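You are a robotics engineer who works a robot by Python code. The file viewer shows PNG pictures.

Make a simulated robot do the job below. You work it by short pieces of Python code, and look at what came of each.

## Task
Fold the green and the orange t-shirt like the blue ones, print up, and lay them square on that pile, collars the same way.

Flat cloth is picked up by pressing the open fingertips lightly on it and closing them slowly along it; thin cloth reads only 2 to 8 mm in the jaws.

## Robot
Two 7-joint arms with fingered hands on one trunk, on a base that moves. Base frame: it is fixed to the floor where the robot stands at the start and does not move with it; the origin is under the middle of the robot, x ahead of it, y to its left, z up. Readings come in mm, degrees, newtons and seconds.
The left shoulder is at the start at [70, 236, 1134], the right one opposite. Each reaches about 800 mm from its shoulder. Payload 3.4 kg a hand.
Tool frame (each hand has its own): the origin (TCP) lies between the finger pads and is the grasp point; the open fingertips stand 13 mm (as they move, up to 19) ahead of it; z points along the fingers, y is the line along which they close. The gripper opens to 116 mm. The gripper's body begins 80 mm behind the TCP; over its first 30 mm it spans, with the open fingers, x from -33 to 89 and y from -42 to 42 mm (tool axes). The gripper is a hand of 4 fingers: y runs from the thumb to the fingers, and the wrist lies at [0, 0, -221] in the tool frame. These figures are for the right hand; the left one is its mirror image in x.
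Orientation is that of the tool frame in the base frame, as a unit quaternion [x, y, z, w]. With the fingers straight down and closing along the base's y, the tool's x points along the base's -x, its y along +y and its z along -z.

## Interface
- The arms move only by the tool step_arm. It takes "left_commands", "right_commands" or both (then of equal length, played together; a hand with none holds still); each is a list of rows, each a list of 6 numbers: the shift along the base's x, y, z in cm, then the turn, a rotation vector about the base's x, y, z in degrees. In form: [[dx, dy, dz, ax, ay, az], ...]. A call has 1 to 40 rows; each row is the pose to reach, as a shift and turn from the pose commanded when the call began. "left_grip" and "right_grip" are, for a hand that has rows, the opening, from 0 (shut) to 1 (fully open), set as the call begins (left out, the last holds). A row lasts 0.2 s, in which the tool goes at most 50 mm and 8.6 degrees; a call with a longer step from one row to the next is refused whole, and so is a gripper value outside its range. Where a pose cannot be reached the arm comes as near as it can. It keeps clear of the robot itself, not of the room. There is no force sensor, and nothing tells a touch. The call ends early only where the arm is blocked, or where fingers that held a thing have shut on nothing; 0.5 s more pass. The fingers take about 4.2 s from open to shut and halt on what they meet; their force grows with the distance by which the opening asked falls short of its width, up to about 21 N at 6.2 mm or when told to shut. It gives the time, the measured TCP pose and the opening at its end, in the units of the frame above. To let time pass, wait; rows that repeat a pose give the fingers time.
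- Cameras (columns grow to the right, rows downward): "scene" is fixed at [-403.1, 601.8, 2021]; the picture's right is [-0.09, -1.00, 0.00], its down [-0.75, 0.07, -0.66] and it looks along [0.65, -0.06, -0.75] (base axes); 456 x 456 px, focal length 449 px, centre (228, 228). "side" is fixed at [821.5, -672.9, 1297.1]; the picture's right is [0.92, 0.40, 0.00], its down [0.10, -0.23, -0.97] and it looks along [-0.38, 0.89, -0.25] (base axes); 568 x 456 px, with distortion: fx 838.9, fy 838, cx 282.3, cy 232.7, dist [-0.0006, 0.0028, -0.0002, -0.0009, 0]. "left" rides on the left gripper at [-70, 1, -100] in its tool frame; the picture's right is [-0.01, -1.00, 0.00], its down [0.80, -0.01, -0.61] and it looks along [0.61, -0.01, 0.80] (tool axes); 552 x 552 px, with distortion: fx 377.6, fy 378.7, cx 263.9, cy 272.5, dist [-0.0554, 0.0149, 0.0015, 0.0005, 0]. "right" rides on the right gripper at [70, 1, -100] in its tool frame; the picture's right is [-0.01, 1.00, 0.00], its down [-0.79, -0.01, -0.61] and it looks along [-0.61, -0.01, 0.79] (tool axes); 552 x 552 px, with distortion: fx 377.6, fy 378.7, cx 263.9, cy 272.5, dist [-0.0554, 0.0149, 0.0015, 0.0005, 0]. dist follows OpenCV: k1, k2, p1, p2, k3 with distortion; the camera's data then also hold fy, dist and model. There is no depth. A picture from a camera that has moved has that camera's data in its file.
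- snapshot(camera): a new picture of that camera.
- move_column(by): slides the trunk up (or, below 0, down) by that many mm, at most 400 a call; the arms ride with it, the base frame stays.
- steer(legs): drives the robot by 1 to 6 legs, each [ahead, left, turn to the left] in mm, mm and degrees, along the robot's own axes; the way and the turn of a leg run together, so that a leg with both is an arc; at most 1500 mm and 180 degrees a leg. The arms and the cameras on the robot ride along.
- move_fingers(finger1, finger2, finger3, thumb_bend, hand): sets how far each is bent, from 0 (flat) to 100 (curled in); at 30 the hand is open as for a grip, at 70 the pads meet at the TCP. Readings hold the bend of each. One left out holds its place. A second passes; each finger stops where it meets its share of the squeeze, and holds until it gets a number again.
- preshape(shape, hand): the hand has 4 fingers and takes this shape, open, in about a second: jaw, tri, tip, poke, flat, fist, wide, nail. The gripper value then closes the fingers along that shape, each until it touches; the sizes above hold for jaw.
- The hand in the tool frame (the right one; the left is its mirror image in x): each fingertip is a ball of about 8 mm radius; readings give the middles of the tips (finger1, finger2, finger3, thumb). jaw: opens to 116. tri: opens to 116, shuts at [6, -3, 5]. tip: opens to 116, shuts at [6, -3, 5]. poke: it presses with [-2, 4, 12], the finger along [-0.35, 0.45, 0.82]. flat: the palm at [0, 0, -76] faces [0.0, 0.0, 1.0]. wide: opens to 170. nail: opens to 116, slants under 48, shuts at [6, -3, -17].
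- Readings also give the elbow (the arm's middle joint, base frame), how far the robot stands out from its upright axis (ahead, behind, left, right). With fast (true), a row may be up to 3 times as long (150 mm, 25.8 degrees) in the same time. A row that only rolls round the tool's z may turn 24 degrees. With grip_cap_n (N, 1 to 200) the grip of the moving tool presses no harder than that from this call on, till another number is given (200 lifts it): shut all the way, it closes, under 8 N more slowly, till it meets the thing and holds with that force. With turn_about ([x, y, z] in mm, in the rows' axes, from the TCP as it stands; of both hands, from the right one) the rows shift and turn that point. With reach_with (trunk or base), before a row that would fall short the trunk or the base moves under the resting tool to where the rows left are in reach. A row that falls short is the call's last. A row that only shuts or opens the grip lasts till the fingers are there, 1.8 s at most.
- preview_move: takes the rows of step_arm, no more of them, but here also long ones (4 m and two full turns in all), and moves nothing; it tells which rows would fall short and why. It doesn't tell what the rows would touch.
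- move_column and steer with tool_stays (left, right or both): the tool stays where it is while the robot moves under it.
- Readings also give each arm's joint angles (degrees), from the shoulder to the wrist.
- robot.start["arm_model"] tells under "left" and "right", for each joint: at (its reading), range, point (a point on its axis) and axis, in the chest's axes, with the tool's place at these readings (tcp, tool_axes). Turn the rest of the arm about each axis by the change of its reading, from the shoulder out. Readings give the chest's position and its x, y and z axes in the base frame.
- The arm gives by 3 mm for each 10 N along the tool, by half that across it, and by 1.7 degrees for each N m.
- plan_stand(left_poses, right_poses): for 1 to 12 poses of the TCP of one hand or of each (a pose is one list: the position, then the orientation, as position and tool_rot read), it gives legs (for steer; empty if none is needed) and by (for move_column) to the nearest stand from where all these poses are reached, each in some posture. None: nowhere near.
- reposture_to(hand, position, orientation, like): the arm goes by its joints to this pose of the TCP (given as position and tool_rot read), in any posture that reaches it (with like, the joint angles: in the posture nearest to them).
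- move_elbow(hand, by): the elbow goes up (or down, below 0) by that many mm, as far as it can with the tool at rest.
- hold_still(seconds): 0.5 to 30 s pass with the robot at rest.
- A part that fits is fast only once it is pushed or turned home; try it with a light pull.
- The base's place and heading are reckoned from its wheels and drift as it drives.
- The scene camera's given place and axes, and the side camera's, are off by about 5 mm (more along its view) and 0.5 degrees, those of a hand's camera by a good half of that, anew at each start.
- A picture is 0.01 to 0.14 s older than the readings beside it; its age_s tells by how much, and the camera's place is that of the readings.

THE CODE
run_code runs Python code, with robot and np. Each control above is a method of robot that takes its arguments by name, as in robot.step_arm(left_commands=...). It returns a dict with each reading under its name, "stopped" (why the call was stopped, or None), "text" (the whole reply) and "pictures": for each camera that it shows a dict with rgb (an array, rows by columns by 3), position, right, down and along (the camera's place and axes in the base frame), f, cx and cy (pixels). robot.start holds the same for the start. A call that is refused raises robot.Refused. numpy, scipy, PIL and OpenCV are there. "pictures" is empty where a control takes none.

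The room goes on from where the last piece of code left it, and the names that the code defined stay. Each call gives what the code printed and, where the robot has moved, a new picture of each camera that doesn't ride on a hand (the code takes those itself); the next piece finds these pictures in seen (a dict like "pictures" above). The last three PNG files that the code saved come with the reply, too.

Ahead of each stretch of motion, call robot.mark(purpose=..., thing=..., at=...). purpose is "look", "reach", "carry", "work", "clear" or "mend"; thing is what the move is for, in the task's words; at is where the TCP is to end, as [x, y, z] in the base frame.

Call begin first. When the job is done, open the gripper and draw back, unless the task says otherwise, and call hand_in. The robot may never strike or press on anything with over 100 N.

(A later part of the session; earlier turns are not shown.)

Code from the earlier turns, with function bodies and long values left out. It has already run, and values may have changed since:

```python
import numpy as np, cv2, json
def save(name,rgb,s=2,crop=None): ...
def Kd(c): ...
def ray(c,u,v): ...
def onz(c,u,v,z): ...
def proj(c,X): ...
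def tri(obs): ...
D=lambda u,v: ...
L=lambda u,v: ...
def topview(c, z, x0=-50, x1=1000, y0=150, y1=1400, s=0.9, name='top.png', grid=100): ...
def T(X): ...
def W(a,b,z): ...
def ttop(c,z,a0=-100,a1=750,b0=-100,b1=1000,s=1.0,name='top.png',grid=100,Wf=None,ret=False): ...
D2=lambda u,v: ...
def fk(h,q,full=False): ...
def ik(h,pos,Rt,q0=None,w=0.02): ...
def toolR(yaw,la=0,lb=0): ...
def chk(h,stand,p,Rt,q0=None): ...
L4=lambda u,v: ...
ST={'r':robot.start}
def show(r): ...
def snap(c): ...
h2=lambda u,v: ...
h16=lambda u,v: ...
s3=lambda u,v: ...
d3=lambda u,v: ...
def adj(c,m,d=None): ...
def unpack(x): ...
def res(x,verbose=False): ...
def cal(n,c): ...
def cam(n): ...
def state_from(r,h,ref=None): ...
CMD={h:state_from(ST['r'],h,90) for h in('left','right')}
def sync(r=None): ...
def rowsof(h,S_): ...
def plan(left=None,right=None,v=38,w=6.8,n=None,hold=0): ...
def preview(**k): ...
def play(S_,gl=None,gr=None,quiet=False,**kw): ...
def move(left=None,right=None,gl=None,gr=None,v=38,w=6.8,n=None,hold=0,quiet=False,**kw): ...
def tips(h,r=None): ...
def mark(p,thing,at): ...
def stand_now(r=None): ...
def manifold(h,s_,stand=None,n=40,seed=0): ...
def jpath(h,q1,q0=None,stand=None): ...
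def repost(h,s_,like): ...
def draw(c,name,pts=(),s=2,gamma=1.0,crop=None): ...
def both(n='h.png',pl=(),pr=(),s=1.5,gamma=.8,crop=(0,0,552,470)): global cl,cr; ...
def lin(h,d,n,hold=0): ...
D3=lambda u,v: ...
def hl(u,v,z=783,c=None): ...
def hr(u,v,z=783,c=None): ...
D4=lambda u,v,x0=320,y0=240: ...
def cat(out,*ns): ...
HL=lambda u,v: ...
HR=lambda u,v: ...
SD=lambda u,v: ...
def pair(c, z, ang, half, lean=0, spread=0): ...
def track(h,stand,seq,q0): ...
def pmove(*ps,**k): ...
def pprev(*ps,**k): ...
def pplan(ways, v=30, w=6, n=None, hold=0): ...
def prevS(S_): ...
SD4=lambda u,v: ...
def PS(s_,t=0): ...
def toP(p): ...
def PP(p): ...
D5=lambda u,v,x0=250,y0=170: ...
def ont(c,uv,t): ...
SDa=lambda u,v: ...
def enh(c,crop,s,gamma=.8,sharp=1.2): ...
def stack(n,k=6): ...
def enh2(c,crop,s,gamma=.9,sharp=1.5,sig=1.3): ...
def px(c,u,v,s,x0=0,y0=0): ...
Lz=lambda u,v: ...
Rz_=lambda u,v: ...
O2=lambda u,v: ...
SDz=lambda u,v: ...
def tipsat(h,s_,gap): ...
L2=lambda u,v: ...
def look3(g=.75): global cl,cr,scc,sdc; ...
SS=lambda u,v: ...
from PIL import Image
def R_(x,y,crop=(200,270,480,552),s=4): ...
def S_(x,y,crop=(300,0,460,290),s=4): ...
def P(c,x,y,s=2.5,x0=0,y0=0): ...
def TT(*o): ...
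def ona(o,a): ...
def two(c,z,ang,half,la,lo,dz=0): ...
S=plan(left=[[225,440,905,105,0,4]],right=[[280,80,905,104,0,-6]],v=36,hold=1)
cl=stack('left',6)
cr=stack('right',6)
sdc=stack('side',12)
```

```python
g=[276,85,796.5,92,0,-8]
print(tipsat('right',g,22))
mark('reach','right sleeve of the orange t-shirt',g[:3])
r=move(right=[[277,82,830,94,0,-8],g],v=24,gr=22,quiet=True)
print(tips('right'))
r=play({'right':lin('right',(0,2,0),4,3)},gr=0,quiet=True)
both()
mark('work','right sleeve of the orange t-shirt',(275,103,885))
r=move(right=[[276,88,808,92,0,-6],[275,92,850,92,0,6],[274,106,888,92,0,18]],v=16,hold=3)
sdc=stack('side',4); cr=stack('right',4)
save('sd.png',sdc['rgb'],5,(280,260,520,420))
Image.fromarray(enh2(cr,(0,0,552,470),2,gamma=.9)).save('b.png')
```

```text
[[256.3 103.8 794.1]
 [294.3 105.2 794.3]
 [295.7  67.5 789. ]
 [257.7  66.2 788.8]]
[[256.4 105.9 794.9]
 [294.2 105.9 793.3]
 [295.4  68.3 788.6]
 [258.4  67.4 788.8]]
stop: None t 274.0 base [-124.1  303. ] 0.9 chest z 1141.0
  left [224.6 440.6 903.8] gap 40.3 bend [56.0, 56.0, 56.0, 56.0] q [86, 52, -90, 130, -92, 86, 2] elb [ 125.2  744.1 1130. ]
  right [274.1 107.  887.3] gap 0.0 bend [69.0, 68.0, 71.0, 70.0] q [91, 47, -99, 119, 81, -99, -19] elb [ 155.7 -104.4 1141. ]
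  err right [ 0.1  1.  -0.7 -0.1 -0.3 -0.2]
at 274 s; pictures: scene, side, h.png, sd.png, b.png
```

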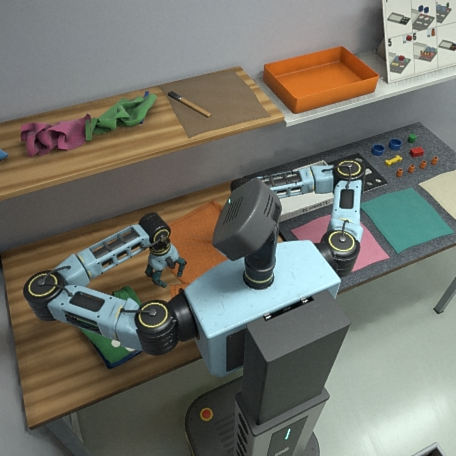

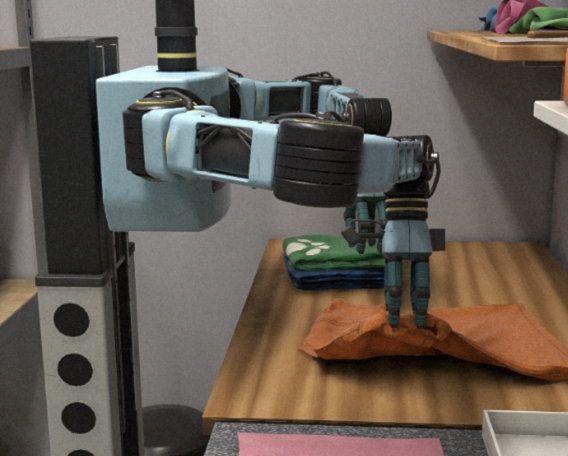

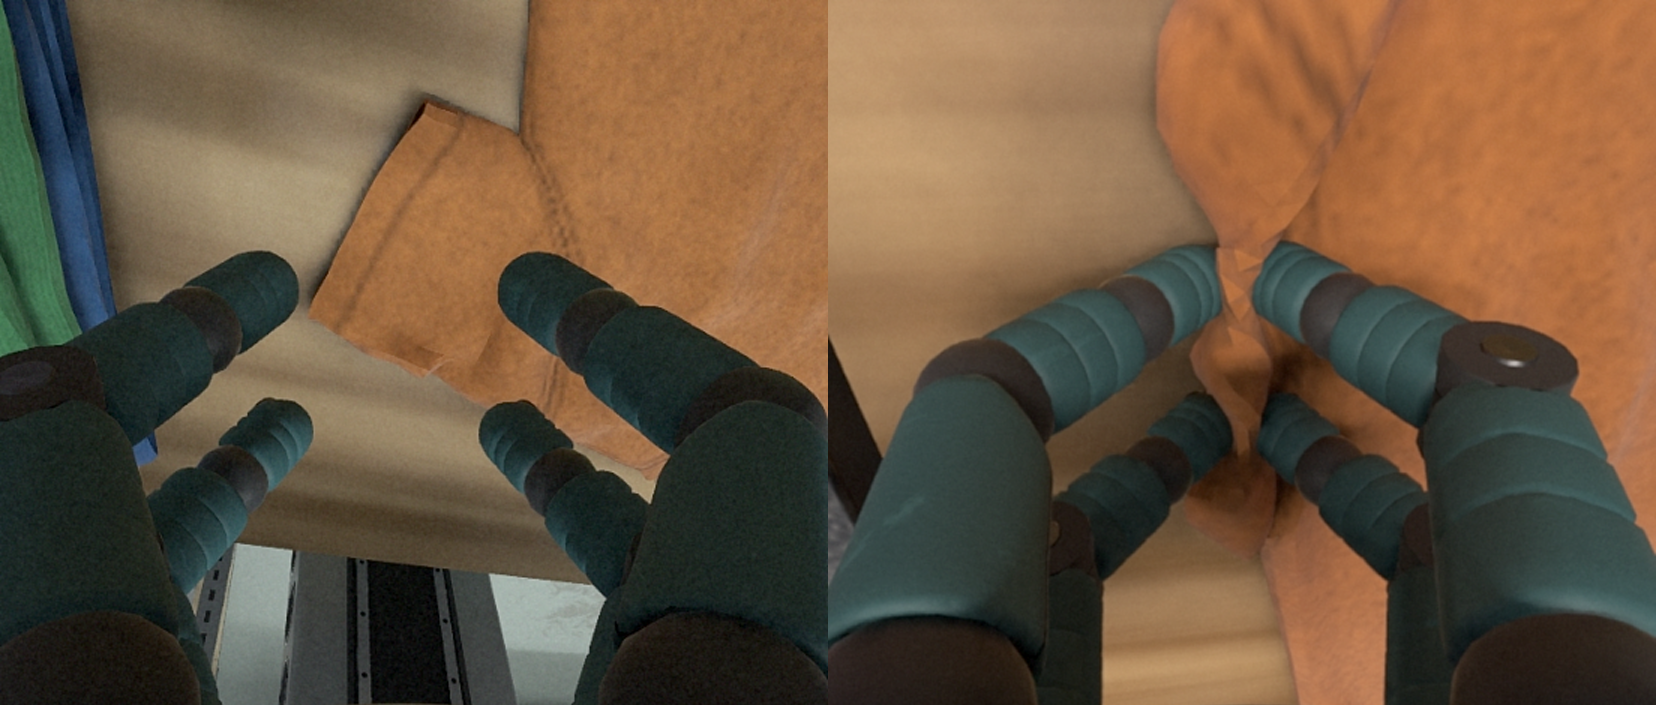

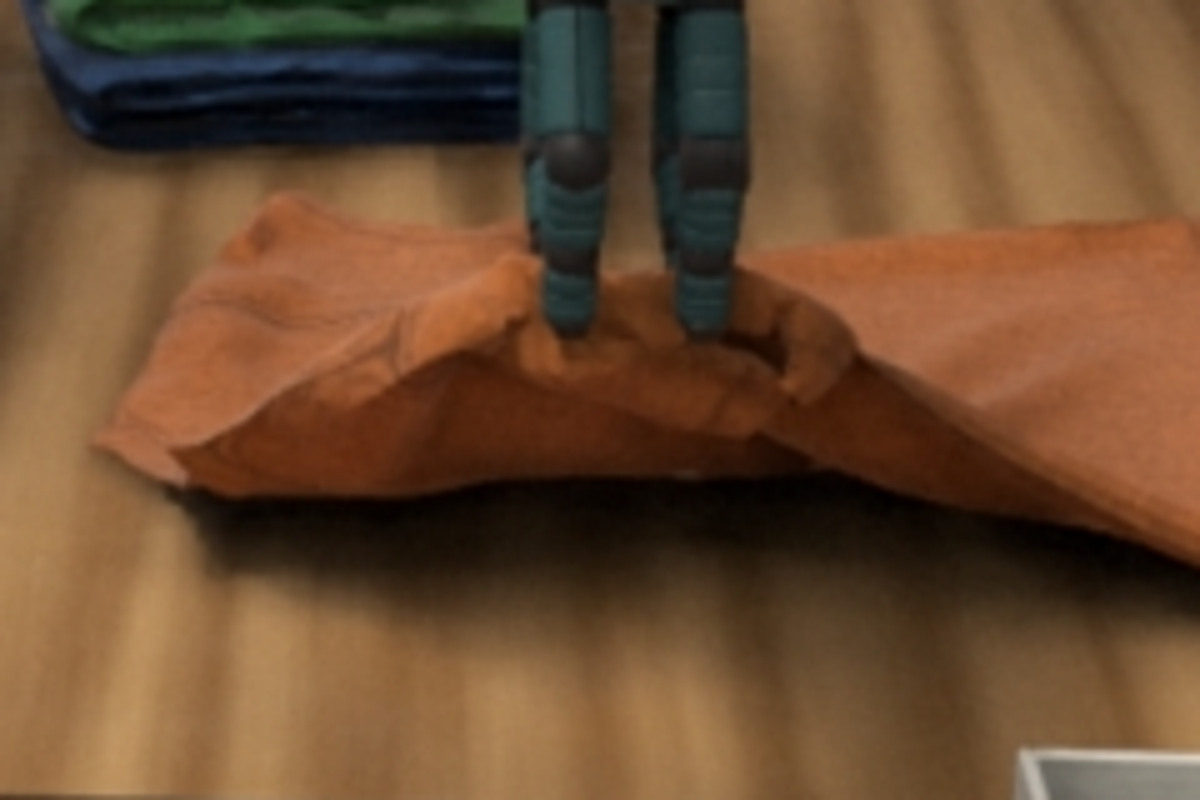

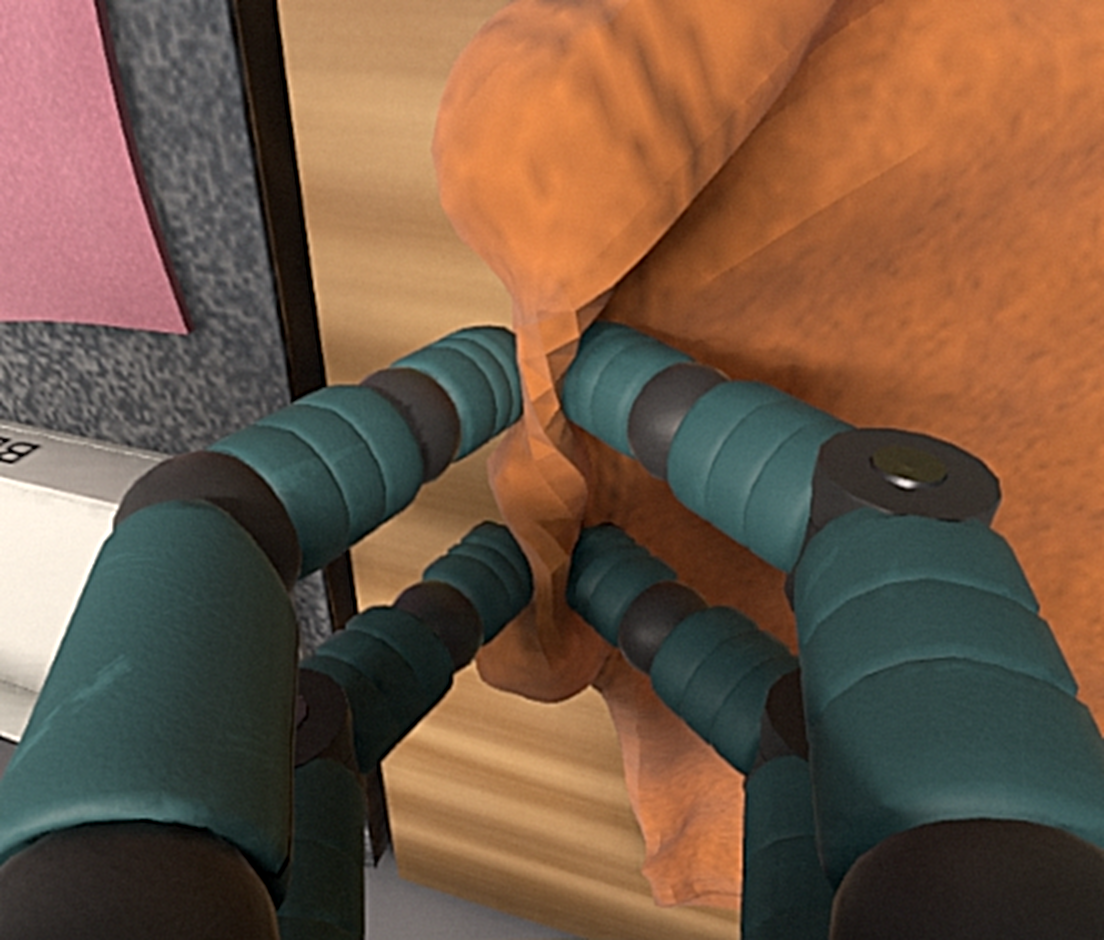

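```python
TH=14.0; e=np.array([np.cos(np.radians(TH)),np.sin(np.radians(TH))]); f=np.array([-e[1],e[0]]); H0=np.array([539.7,308.2])
def Q(u,t): return H0-u*e+t*f     # u from hem towards collar, t to the left
def toQ(p): d=np.array(p[:2])-H0; return np.round([-d@e,d@f],1)
def HS(u,t,z,ls,lt,yaw=104):
    l=ls*e+lt*f; return [*Q(u,t),z,yaw,*l]
for n,p in dict(Lh=(508.4,459.8),Rh=(570.9,156.7),Larm=(260,394),Rarm=(340,102),cl=(261,432),ct=(168,455),Lsh=(144,332),Lneck=(110,246),Rneck=(137,147),pinch=(276,85)).items(): print(n,toQ(p))
r=ST['r']; ql=np.array(r['left_joint angles']); qr=np.array(r['right_joint angles'])
for a in (-50,-30,-15):
    st=(a,306,0.9,1140); print('base',a)
    track('left',st,[HS(33,-138,799,-12,3),HS(33,-87,845,-12,3),HS(33,-40,806,-12,3)],ql)
    track('right',st,[HS(309,-120,885,0,10,96),HS(309,-20,812,0,0,96)],qr)
```

```text
Lh [ -6.3 154.7]
Rh [   6.4 -154.5]
Larm [250.6 150.9]
Rarm [ 243.7 -151.8]
cl [240.5 187.5]
ct [325.1 232.4]
Lsh [378.2 118.8]
Lneck [432.   43.6]
Rneck [429.7 -59. ]
pinch [ 309.9 -152.8]
base -50
left [541, 166, 799, 104, -12, 0] [74, -21, -90, 30, -113, 65, -22] 35.5 [ 251.  420. 1073.]
left [529, 216, 845, 104, -12, 0] [80, -21, -89, 27, -107, 75, -27] 0.6 [ 257.  420. 1099.]
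left [517, 261, 806, 104, -12, 0] [76, -6, -92, 50, -110, 74, -18] 0.0 [ 277.  491. 1077.]
right [269, 117, 885, 96, -2, 10] [90, 57, -99, 139, 80, -94, -12] 0.0 [ 197. -142. 1135.]
right [245, 214, 812, 96, 0, 0] [78, 41, -102, 132, 70, -82, -1] 0.0 [ 242.  -86. 1087.]
base -30
left [541, 166, 799, 104, -12, 0] [74, -21, -90, 33, -114, 68, -20] 26.1 [ 271.  420. 1072.]
left [529, 216, 845, 104, -12, 0] [79, -14, -88, 42, -111, 78, -19] 0.0 [ 289.  450. 1092.]
left [517, 261, 806, 104, -12, 0] [75, -2, -91, 59, -114, 76, -13] 0.0 [ 298.  508. 1071.]
right [269, 117, 885, 96, -2, 10] [89, 57, -98, 142, 80, -95, -10] 4.4 [ 217. -143. 1132.]
right [245, 214, 812, 96, 0, 0] [76, 41, -102, 136, 67, -83, 2] 0.0 [ 260.  -87. 1081.]
base -15
left [541, 166, 799, 104, -12, 0] [73, -21, -90, 35, -115, 70, -18] 19.4 [ 286.  420. 1071.]
left [529, 216, 845, 104, -12, 0] [78, -11, -88, 50, -112, 80, -14] 0.0 [ 308.  465. 1088.]
left [517, 261, 806, 104, -12, 0] [75, 0, -91, 64, -115, 77, -10] 0.0 [ 313.  519. 1068.]
right [269, 117, 885, 96, -2, 10] [87, 56, -97, 142, 82, -97, -8] 13.6 [ 236. -138. 1127.]
right [245, 214, 812, 96, 0, 0] [74, 41, -102, 138, 66, -85, 4] 0.0 [ 273.  -87. 1074.]
at 274 s; pictures: none, as the robot has not moved
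```

```python
for st in [(-50,306,0.9,1140),(-50,306,-8,1140),(-70,310,-14,1140),(-90,310,-20,1140)]:
    print(st)
    for ls,lt in [(-12,3),(-18,3),(-15,8),(-20,8),(-15,12),(-25,4)]:
        s_=HS(35,-138,799,ls,lt); q,e_,el=chk('left',st,s_[:3],toolR(*s_[3:]),ql); print('  ',ls,lt,q.astype(int).tolist(),e_)
    track('right',st,[HS(309,-120,885,0,5,96),HS(309,-20,812,0,0,96)],qr)
print({k:v for k,v in robot.start.items() if 'out' in k or 'stand' in k or 'base' in k})
print(robot.start['text'][:1500])
scc=stack('scene',6)
ttop(scc,200,-520,200,0,700,1.5,'a.png',50)
```

```text
(-50, 306, 0.9, 1140)
   -12 3 [74, -21, -90, 31, -113, 66, -22] 34.8
   -18 3 [73, -21, -90, 33, -121, 65, -17] 28.7
   -15 8 [73, -21, -90, 30, -115, 62, -21] 20.7
   -20 8 [72, -21, -90, 33, -122, 62, -16] 15.7
   -15 12 [73, -21, -90, 29, -112, 60, -22] 12.2
   -25 4 [71, -21, -90, 36, -130, 65, -11] 20.7
right [269, 117, 885, 96, -1, 5] [89, 62, -98, 140, 82, -90, -17] 0.0 [ 180. -156. 1135.]
right [245, 214, 812, 96, 0, 0] [78, 41, -102, 132, 69, -82, -1] 0.0 [ 242.  -86. 1086.]
(-50, 306, -8, 1140)
   -12 3 [76, -21, -91, 18, -108, 70, -25] 4.7
   -18 3 [77, -18, -101, 28, -107, 68, -16] 0.1
   -15 8 [78, -11, -98, 37, -106, 65, -15] 0.1
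   -20 8 [78, -9, -101, 44, -111, 64, -7] 0.0
   -15 12 [77, -5, -97, 46, -107, 62, -11] 0.0
   -25 4 [78, -13, -104, 41, -115, 67, -4] 0.1
right [269, 117, 885, 96, -1, 5] [89, 48, -96, 131, 82, -90, -21] 0.0 [ 160. -150. 1132.]
right [245, 214, 812, 96, 0, 0] [78, 30, -101, 124, 72, -83, -8] 0.0 [ 210.  -85. 1082.]
(-70, 310, -14, 1140)
   -12 3 [77, -14, -97, 20, -101, 69, -25] 0.3
   -18 3 [79, -8, -100, 35, -107, 68, -13] 0.1
   -15 8 [78, -2, -97, 43, -106, 65, -12] 0.0
   -20 8 [79, 0, -100, 49, -112, 64, -5] 0.0
   -15 12 [78, 3, -97, 50, -108, 62, -9] 0.0
   -25 4 [79, -4, -103, 46, -115, 67, -2] 0.0
right [269, 117, 885, 96, -1, 5] [88, 38, -95, 121, 83, -90, -27] 0.0 [ 128. -136. 1130.]
right [245, 214, 812, 96, 0, 0] [78, 23, -99, 115, 74, -82, -16] 0.0 [ 168.  -77. 1082.]
(-90, 310, -20, 1140)
   -12 3 [79, 0, -96, 33, -102, 70, -19] 0.1
   -18 3 [79, 3, -99, 43, -108, 69, -10] 0.0
   -15 8 [79, 8, -97, 49, -107, 65, -10] 0.0
   -20 8 [79, 10, -99, 54, -112, 65, -3] 0.0
   -15 12 [78, 13, -96, 55, -108, 62, -8] 0.0
   -25 4 [80, 6, -102, 52, -116, 67, 0] 0.0
right [269, 117, 885, 96, -1, 5] [88, 27, -94, 110, 83, -90, -34] 0.0 [  98. -119. 1128.]
right [245, 214, 812, 96, 0, 0] [78, 14, -98, 105, 76, -82, -23] 0.0 [ 129.  -64. 1081.]
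{'stands out': [500.0, 260.0, 560.0, 320.0]}
clock: 0.0
left_position: [404.4, 425.2, 1010.9]
left_tool_rot: [0.0, 1.0, 0.0, -0.001]
left_finger_gap: 115.8
left_shape: jaw
left_bend: [30.0, 30.0, 30.0, 30.0]
left_fingertips: [[-18.9, 66.0, 4.7], [19.3, 65.7, 5.3], [19.0, -66.2, 4.9], [-18.8, -66.4, 5.1]]
left_joint angles: [-4.9, 108.3, 11.0, 105.9, -70.9, 90.4, -71.5]
left_elbow: [106.0, 494.0, 1222.0]
right_position: [282.3, 40.9, 1027.1]
right_tool_rot: [0.0, 1.0, -0.001, -0.001]
right_finger_gap: 115.8
right_shape: jaw
right_bend: [30.0, 30.0, 30.0, 30.0]
right_fingertips: [[18.6, 65.7, 5.0], [-19.3, 66.0, 5.3], [-18.9, -66.9, 4.9], [18.9, -65.4, 5.3]]
right_joint angles: [109.4, 11.2, -82.9, 113.5, 111.8, -92.0, 13.9]
right_elbow: [327.0, -261.0, 1228.0]
trunk travel left (down, up): [-640.0, 300.0]
robot x, y, heading: [1.4, 3.3, -0.1]
stands out: [500.0, 260.0, 560.0, 320.0]
chest position: [2.4, 1.8, 1133.5]
chest axes: [[1.0, 0.0, -0.0021], [0.0, 1.0, -0.0016], [0.0021, 0.0016, 1.0]]
at 274 s; pictures: a.png
```

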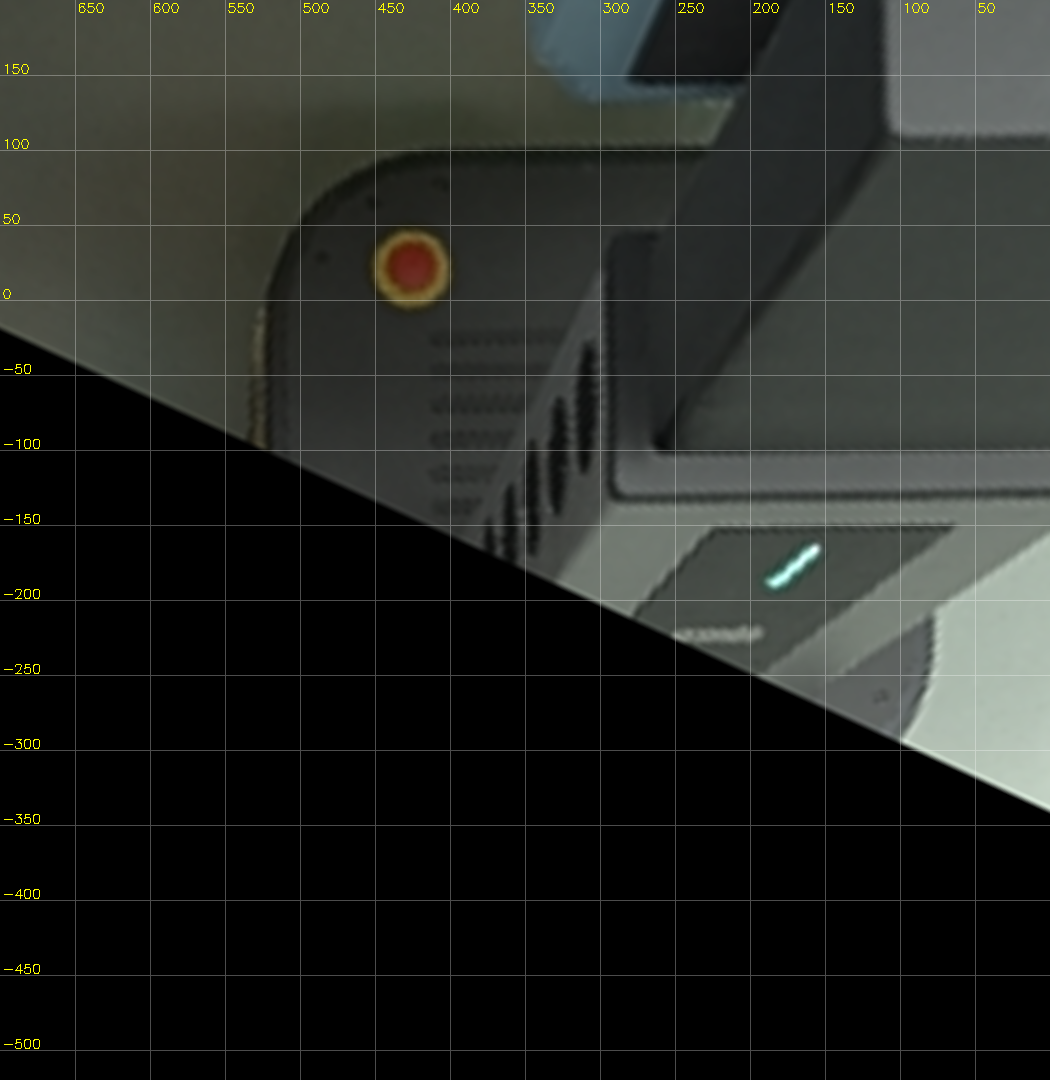

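```python
for st in [(-35,303,0.9,1140),(-40,303,-3,1140)]:
    print(st)
    for u,ls,lt in [(35,-18,8),(40,-18,10),(45,-15,10),(50,-15,8),(50,-20,8),(60,-12,8),(45,-22,10)]:
        s_=HS(u,-138,799,ls,lt); q,e_,el=chk('left',st,s_[:3],toolR(*s_[3:]),ql); print('  ',u,ls,lt,q.astype(int).tolist(),e_)
    track('right',st,[HS(309,-130,885,0,18,92),HS(309,-120,885,0,0,96),HS(309,-20,812,0,0,96)],qr)
sdc=stack('side',6); scc=stack('scene',6)
ttop(scc,787,200,620,80,520,2.5,'b.png',50)
```

```text
(-35, 303, 0.9, 1140)
   35 -18 8 [73, -21, -90, 34, -119, 65, -16] 9.1
   40 -18 10 [72, -21, -90, 34, -119, 64, -16] 3.1
   45 -15 10 [73, -21, -90, 33, -115, 65, -18] 4.4
   50 -15 8 [73, -21, -90, 35, -116, 66, -17] 7.3
   50 -20 8 [72, -21, -90, 37, -123, 67, -12] 3.1
   60 -12 8 [73, -21, -90, 34, -113, 68, -18] 7.2
   45 -22 10 [77, -20, -102, 39, -113, 61, -8] 0.1
right [271, 107, 885, 92, -4, 17] [90, 52, -101, 141, 78, -101, -1] 0.0 [ 231. -128. 1135.]
right [269, 117, 885, 96, 0, 0] [88, 66, -96, 142, 84, -86, -19] 2.2 [ 176. -171. 1132.]
right [245, 214, 812, 96, 0, 0] [77, 41, -102, 135, 68, -83, 1] 0.0 [ 257.  -87. 1082.]
(-40, 303, -3, 1140)
   35 -18 8 [77, -19, -100, 33, -107, 63, -15] 0.1
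   40 -18 10 [77, -15, -100, 40, -109, 62, -11] 0.1
   45 -15 10 [77, -15, -98, 38, -106, 63, -14] 0.1
   50 -15 8 [77, -17, -99, 36, -106, 65, -14] 0.1
   50 -20 8 [78, -15, -101, 43, -112, 64, -7] 0.0
   60 -12 8 [77, -17, -98, 36, -104, 67, -16] 0.1
   45 -22 10 [78, -13, -102, 47, -115, 62, -3] 0.0
right [271, 107, 885, 92, -4, 17] [90, 46, -100, 137, 78, -100, -4] 0.0 [ 216. -126. 1136.]
right [269, 117, 885, 96, 0, 0] [88, 60, -96, 138, 84, -86, -21] 0.0 [ 165. -169. 1131.]
right [245, 214, 812, 96, 0, 0] [77, 36, -102, 130, 70, -83, -2] 0.0 [ 239.  -87. 1082.]
at 274 s; pictures: b.png
```

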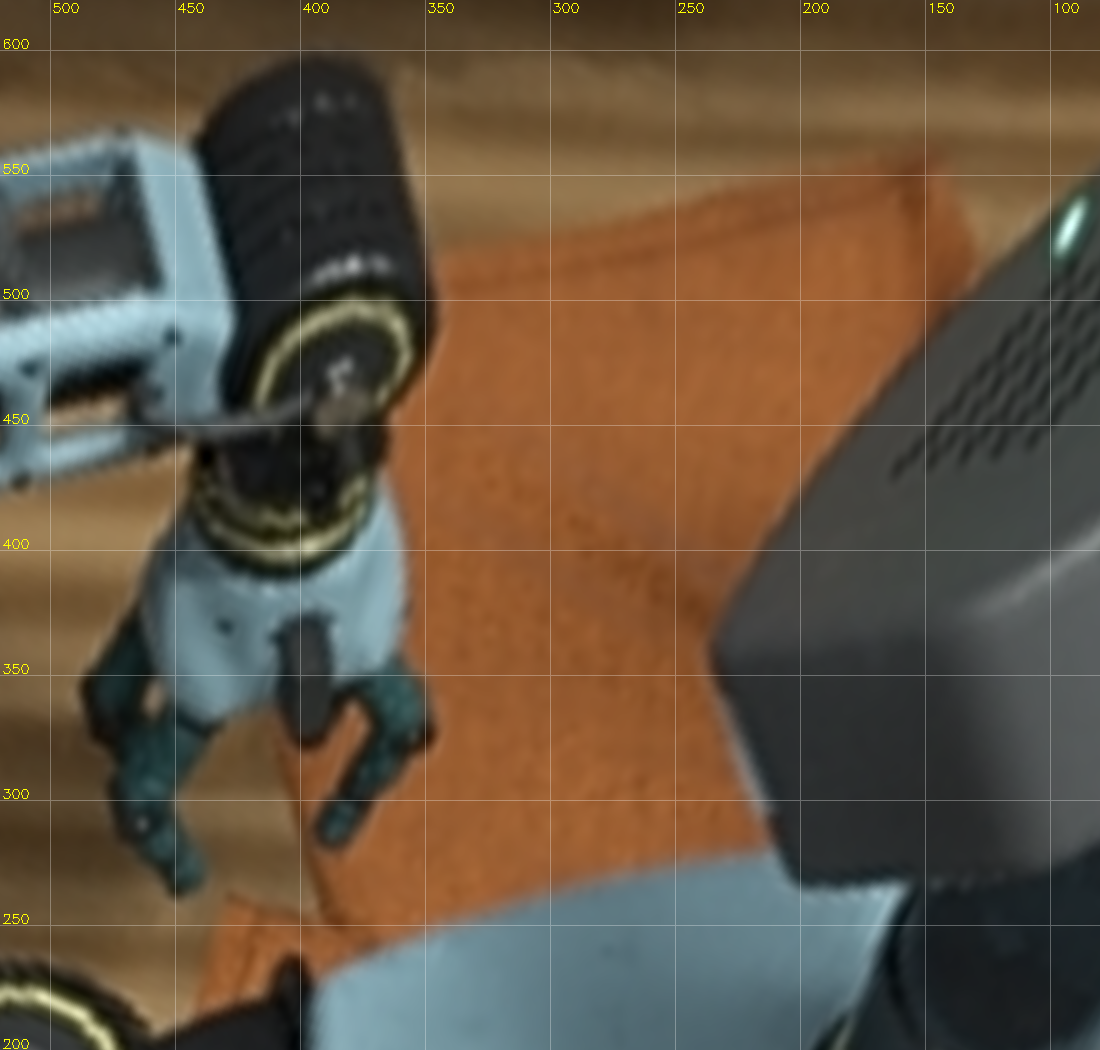

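```python
mark('reach','right hem corner of the orange t-shirt',HS(33,-132,850,0,0)[:3])
r=robot.steer(legs=[[82,7,-4.9]],tool_stays='right'); keep=CMD['right'].copy(); sync(r); show(r); print(r['stopped'],CMD['right']-keep)
S=plan(left=[HS(120,0,890,-10,6),HS(36,-128,850,-16,7)],v=34,hold=1); prevS(S)
```

```text
stop: None t 276.4 base [-47.1 310.9] -4.0 chest z 1141.0
  left [315.5 414.7 904.2] gap 40.3 bend [56.0, 56.0, 56.0, 56.0] q [86, 52, -90, 130, -92, 86, 2] elb [ 242.7  726.5 1130. ]
  right [272.7 106.9 887.5] gap 0.0 bend [69.0, 68.0, 70.0, 70.0] q [90, 46, -99, 132, 82, -101, -9] elb [ 204.4 -119.8 1136. ]
None [-1.32522646  0.92126952 -0.5        -0.17331433 -0.0180479  -0.08432681]
12 rows: ['every row is in reach']
at 276 s; pictures: scene, side
```

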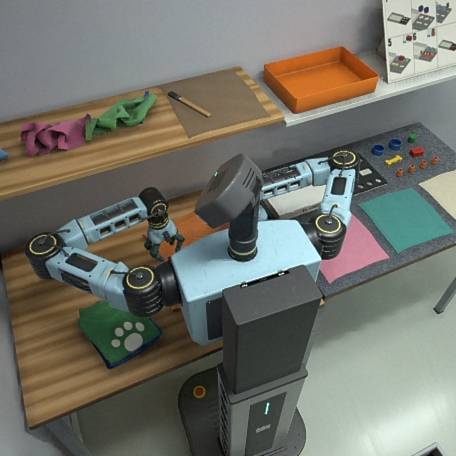

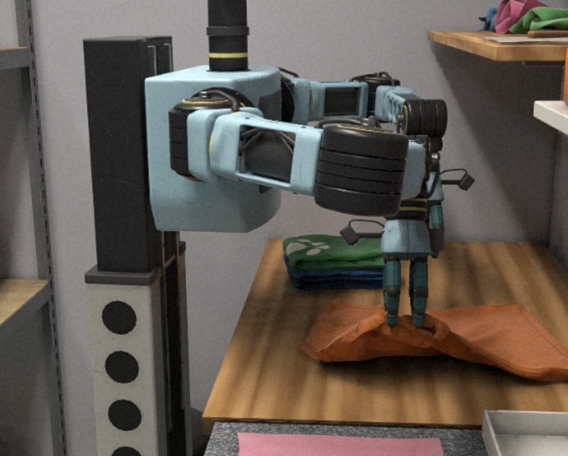

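```python
r=play(S,gl=28)
cl=stack('left',6); sdc=stack('side',6)
Image.fromarray(enh2(cl,(0,0,552,470),2,gamma=.8)).save('a.png')
ttop(cl,790,400,600,80,300,4.5,'b.png',20)
save('sd.png',sdc['rgb'],5,(360,280,568,420))
```

```text
stop: None t 279.5 base [-47.1 310.9] -4.0 chest z 1141.0
  left [536.7 174.  849.7] gap 28.2 bend [61.0, 60.0, 61.0, 60.0] q [82, -15, -93, 39, -108, 72, -15] elb [ 285.   427.2 1102. ]
  right [273.5 106.4 887.1] gap 0.0 bend [69.0, 68.0, 70.0, 70.0] q [90, 46, -99, 132, 82, -101, -9] elb [ 204.4 -119.8 1136. ]
  err left [ 1.  -1.3 -0.3 -0.2  0.2  0.1]
at 280 s; pictures: scene, side, a.png, b.png, sd.png
```

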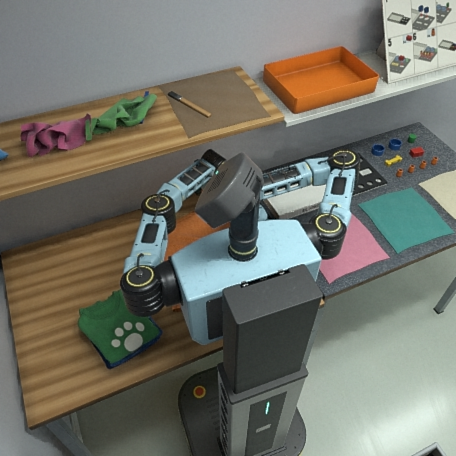

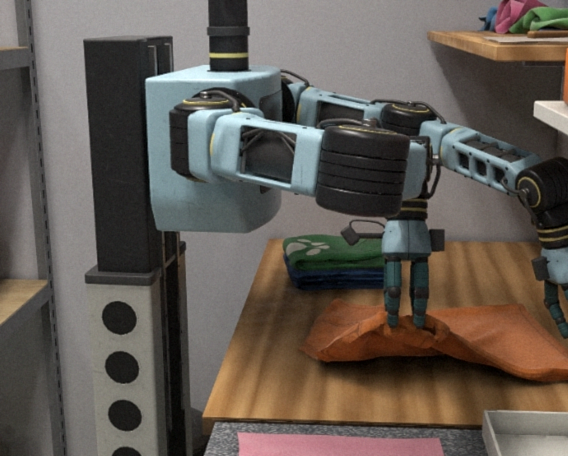

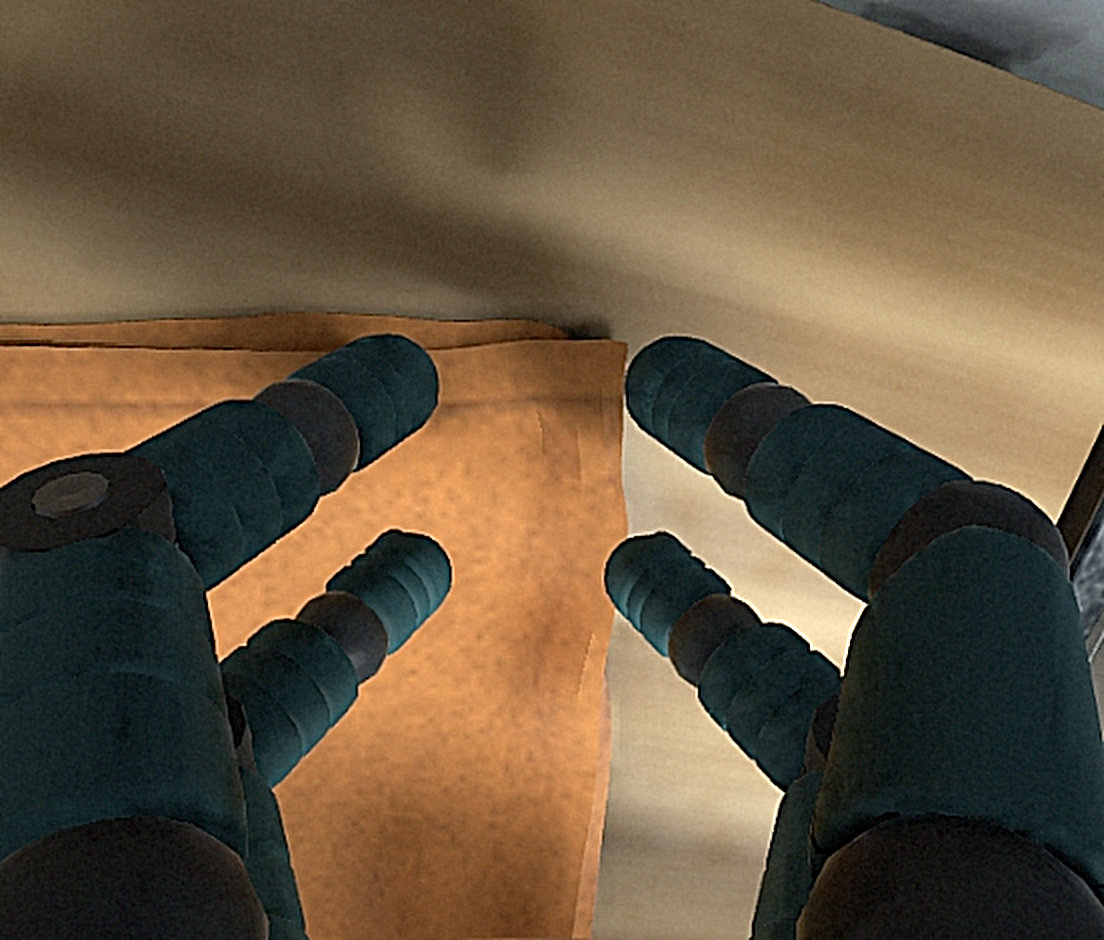

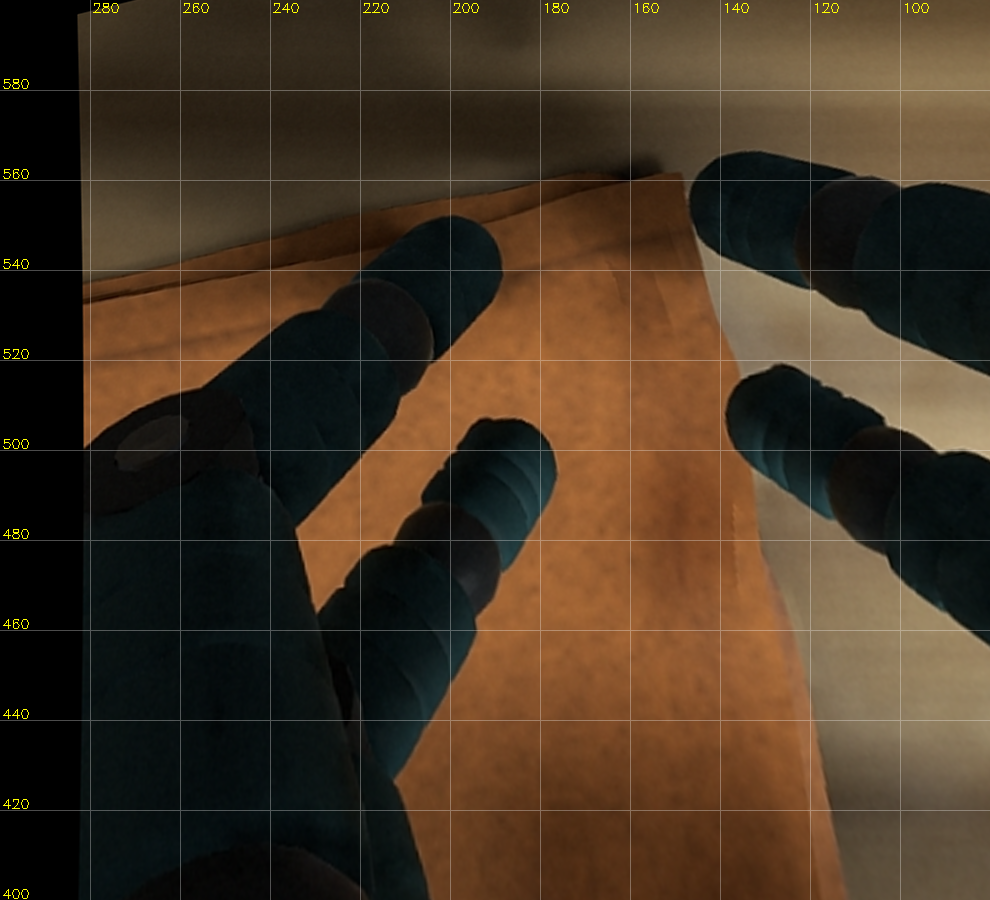

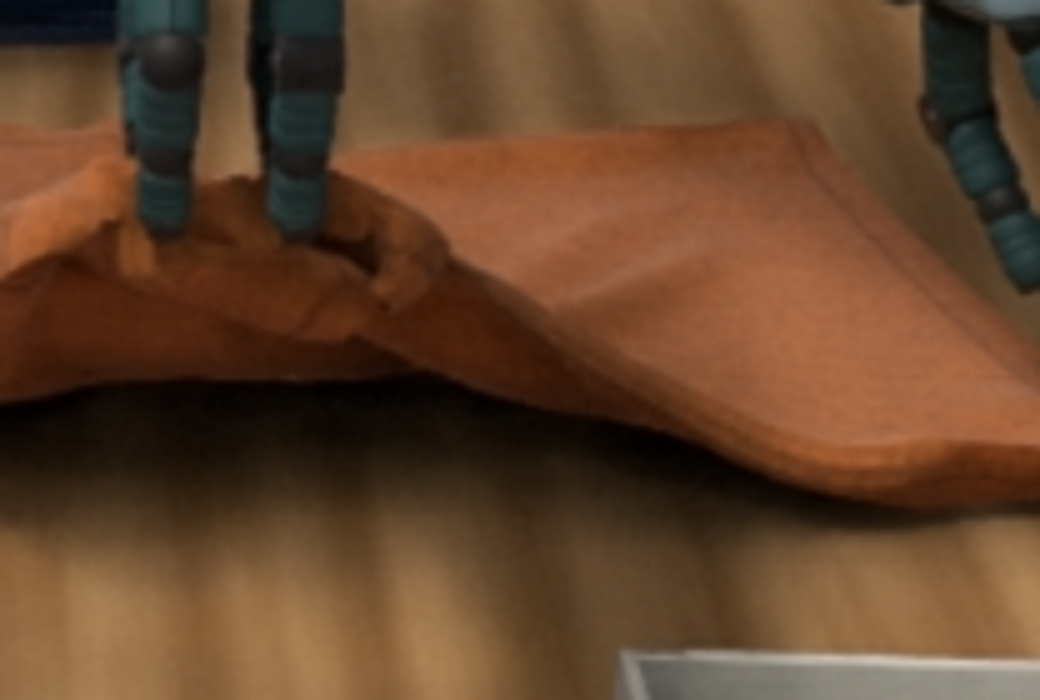

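```python
g=HS(46,-146,801,-15,6)
print(np.round(g,1),tipsat('left',g,26))
S=plan(left=[HS(45,-144,818,-15,6),g],v=18); prevS(S)
r=play(S,quiet=True); print(tips('left'))
r=play({'left':lin('left',(-0.7,3,0),4,3)},gl=0)
both()
```

```text
[530.4 155.4 801.  104.  -16.    2.2] [[544.7 180.2 798.9]
 [509.2 170.9 789.1]
 [518.8 130.2 793.5]
 [554.3 139.6 803.3]]
4 rows: ["left hand would fall short: row 2, 3, 4 (row 2: the arm would meet the robot's body; short by 5.0 mm and 0.0 degrees; the last pose is in reach with the trunk moved by -100.0 mm; with reach_with the robot looks for a place from which the rows are in reach)"]
[[547.8 187.6 827.6]
 [511.6 177.7 818.9]
 [522.4 135.  822.8]
 [557.7 144.2 832.6]]
stop: None t 284.4 base [-47.1 310.9] -4.0 chest z 1141.0
  left [532.4 166.  831.8] gap 0.0 bend [71.0, 71.0, 71.0, 71.0] q [80, -20, -94, 31, -108, 70, -17] elb [ 272.6  406.  1094. ]
  right [273.4 106.3 887.1] gap 0.0 bend [69.0, 68.0, 70.0, 70.0] q [90, 46, -99, 132, 82, -101, -9] elb [ 204.4 -119.8 1136. ]
  err left [ 2.7  7.6 30.8  0.1 -0.4  0.1]
at 284 s; pictures: scene, side, h.png
```

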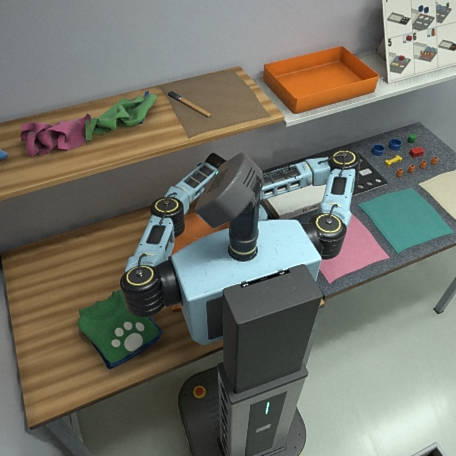

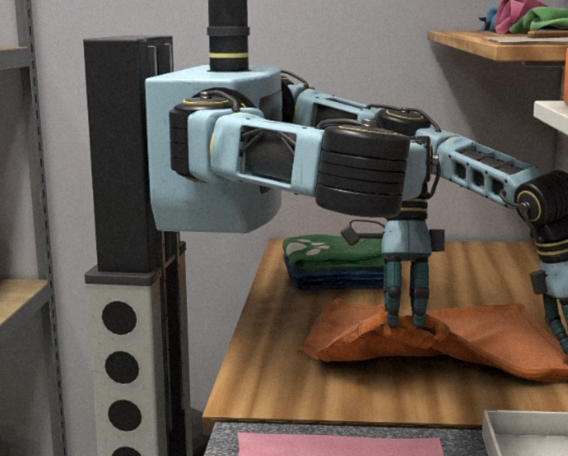

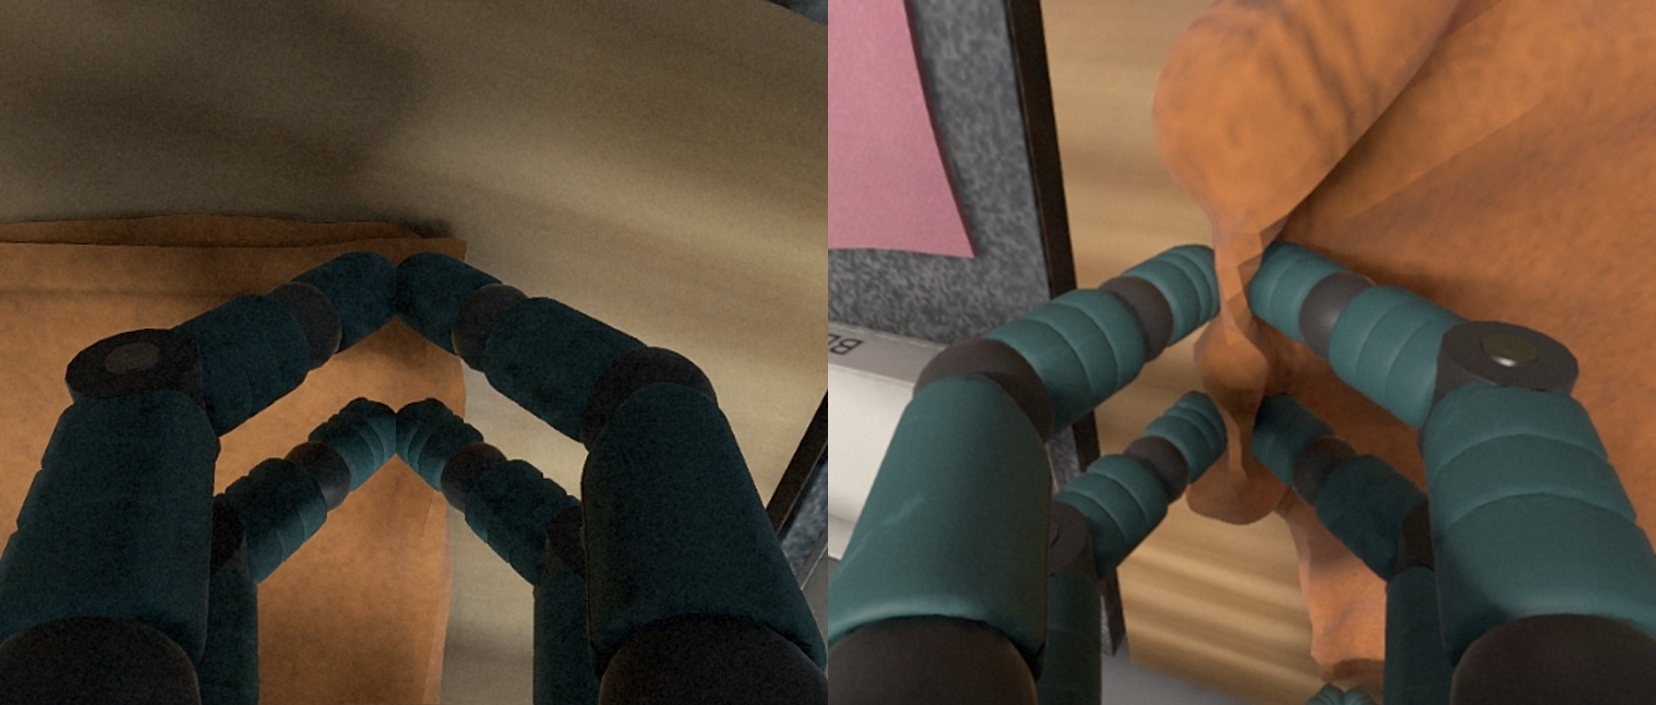

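```python
sync(ST['r']); print(CMD)
for u,t,ls,lt in [(46,-146,-20,10),(46,-146,-15,13),(46,-145,-22,14),(50,-144,-18,12),(56,-144,-15,10),(46,-146,-25,8)]:
    S=plan(left=[HS(u,t,803,ls,lt)],v=18); print(u,t,ls,lt,end=' '); prevS(S)
```

```text
{'left': array([532.4155559 , 165.96173002, 831.8       , 104.06600541,
       -16.37250786,   2.27436497]), 'right': array([ 2.73431079e+02,  1.06348555e+02,  8.87100000e+02,  9.19408150e+01,
       -3.58849124e-02,  1.79124591e+01])}
46 -146 -20 10 2 rows: ['every row is in reach']
46 -146 -15 13 2 rows: ['every row is in reach']
46 -145 -22 14 2 rows: ['every row is in reach']
50 -144 -18 12 2 rows: ['every row is in reach']
56 -144 -15 10 3 rows: ['every row is in reach']
46 -146 -25 8 2 rows: ['every row is in reach']
at 284 s; pictures: scene, side
```

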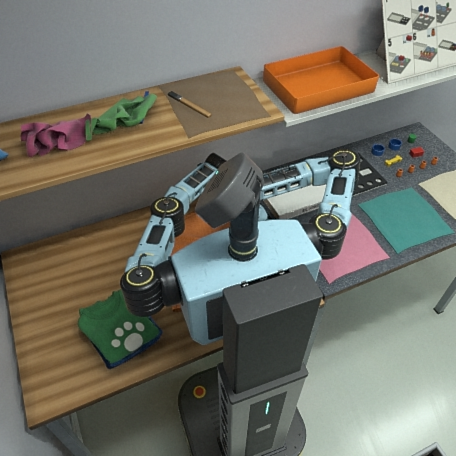

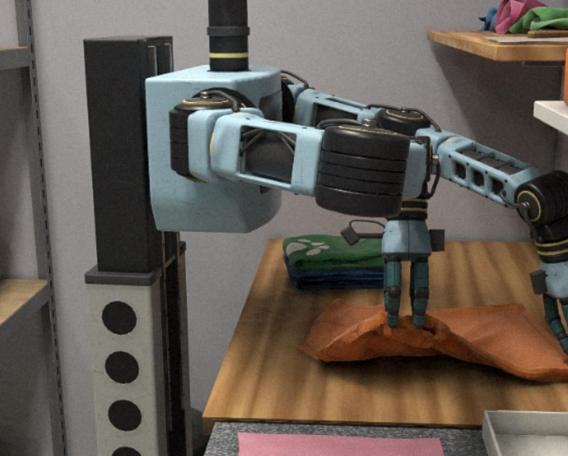

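```python
mark('mend','right hem corner of the orange t-shirt',HS(43,-146,804,0,0)[:3])
g=HS(43,-146,803.5,-18,11.5)
print(np.round(g,1),tipsat('left',g,26))
S=plan(left=[HS(44,-143,826,-18,11.5),g],n=7,hold=1)
if prevS(S):
    r=play(S,gl=26); print(tips('left'))
    if np.linalg.norm(state_from(r,'left',104)[:3]-g[:3])<5:
        r=play({'left':lin('left',(-0.7,3,-1),4,3)},gl=0)
    both()
```

```text
[533.3 156.1 803.5 104.  -20.2   6.8] [[548.1 180.6 800.6]
 [513.3 170.7 788.9]
 [522.  130.5 797.1]
 [556.8 140.4 808.8]]
8 rows: ['every row is in reach']
stop: None t 286.3 base [-47.1 310.9] -4.0 chest z 1141.1
  left [532.  156.4 804.7] gap 25.8 bend [61.0, 61.0, 61.0, 61.0] q [76, -16, -97, 38, -112, 63, -11] elb [ 278.3  423.1 1078. ]
  right [273.2 106.3 887.2] gap 0.0 bend [69.0, 68.0, 70.0, 70.0] q [90, 46, -99, 132, 82, -101, -9] elb [ 204.4 -119.8 1136. ]
  err left [-1.3  0.2  1.2  0.   0.2 -0.3]
[[546.5 180.  802.5]
 [511.3 171.3 791.3]
 [520.5 129.7 799.2]
 [555.6 141.  809.2]]
stop: None t 289.6 base [-47.1 310.9] -4.0 chest z 1141.1
  left [531.5 158.6 803.6] gap 0.0 bend [70.0, 69.0, 70.0, 70.0] q [76, -15, -97, 40, -112, 63, -10] elb [ 280.6  426.6 1078. ]
  right [273.3 106.3 887.1] gap 0.0 bend [69.0, 68.0, 70.0, 70.0] q [90, 46, -99, 132, 82, -101, -9] elb [ 204.4 -119.8 1136. ]
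  err left [-1.1 -0.6  1.1  0.   0.1 -0.2]
at 290 s; pictures: scene, side, h.png
```

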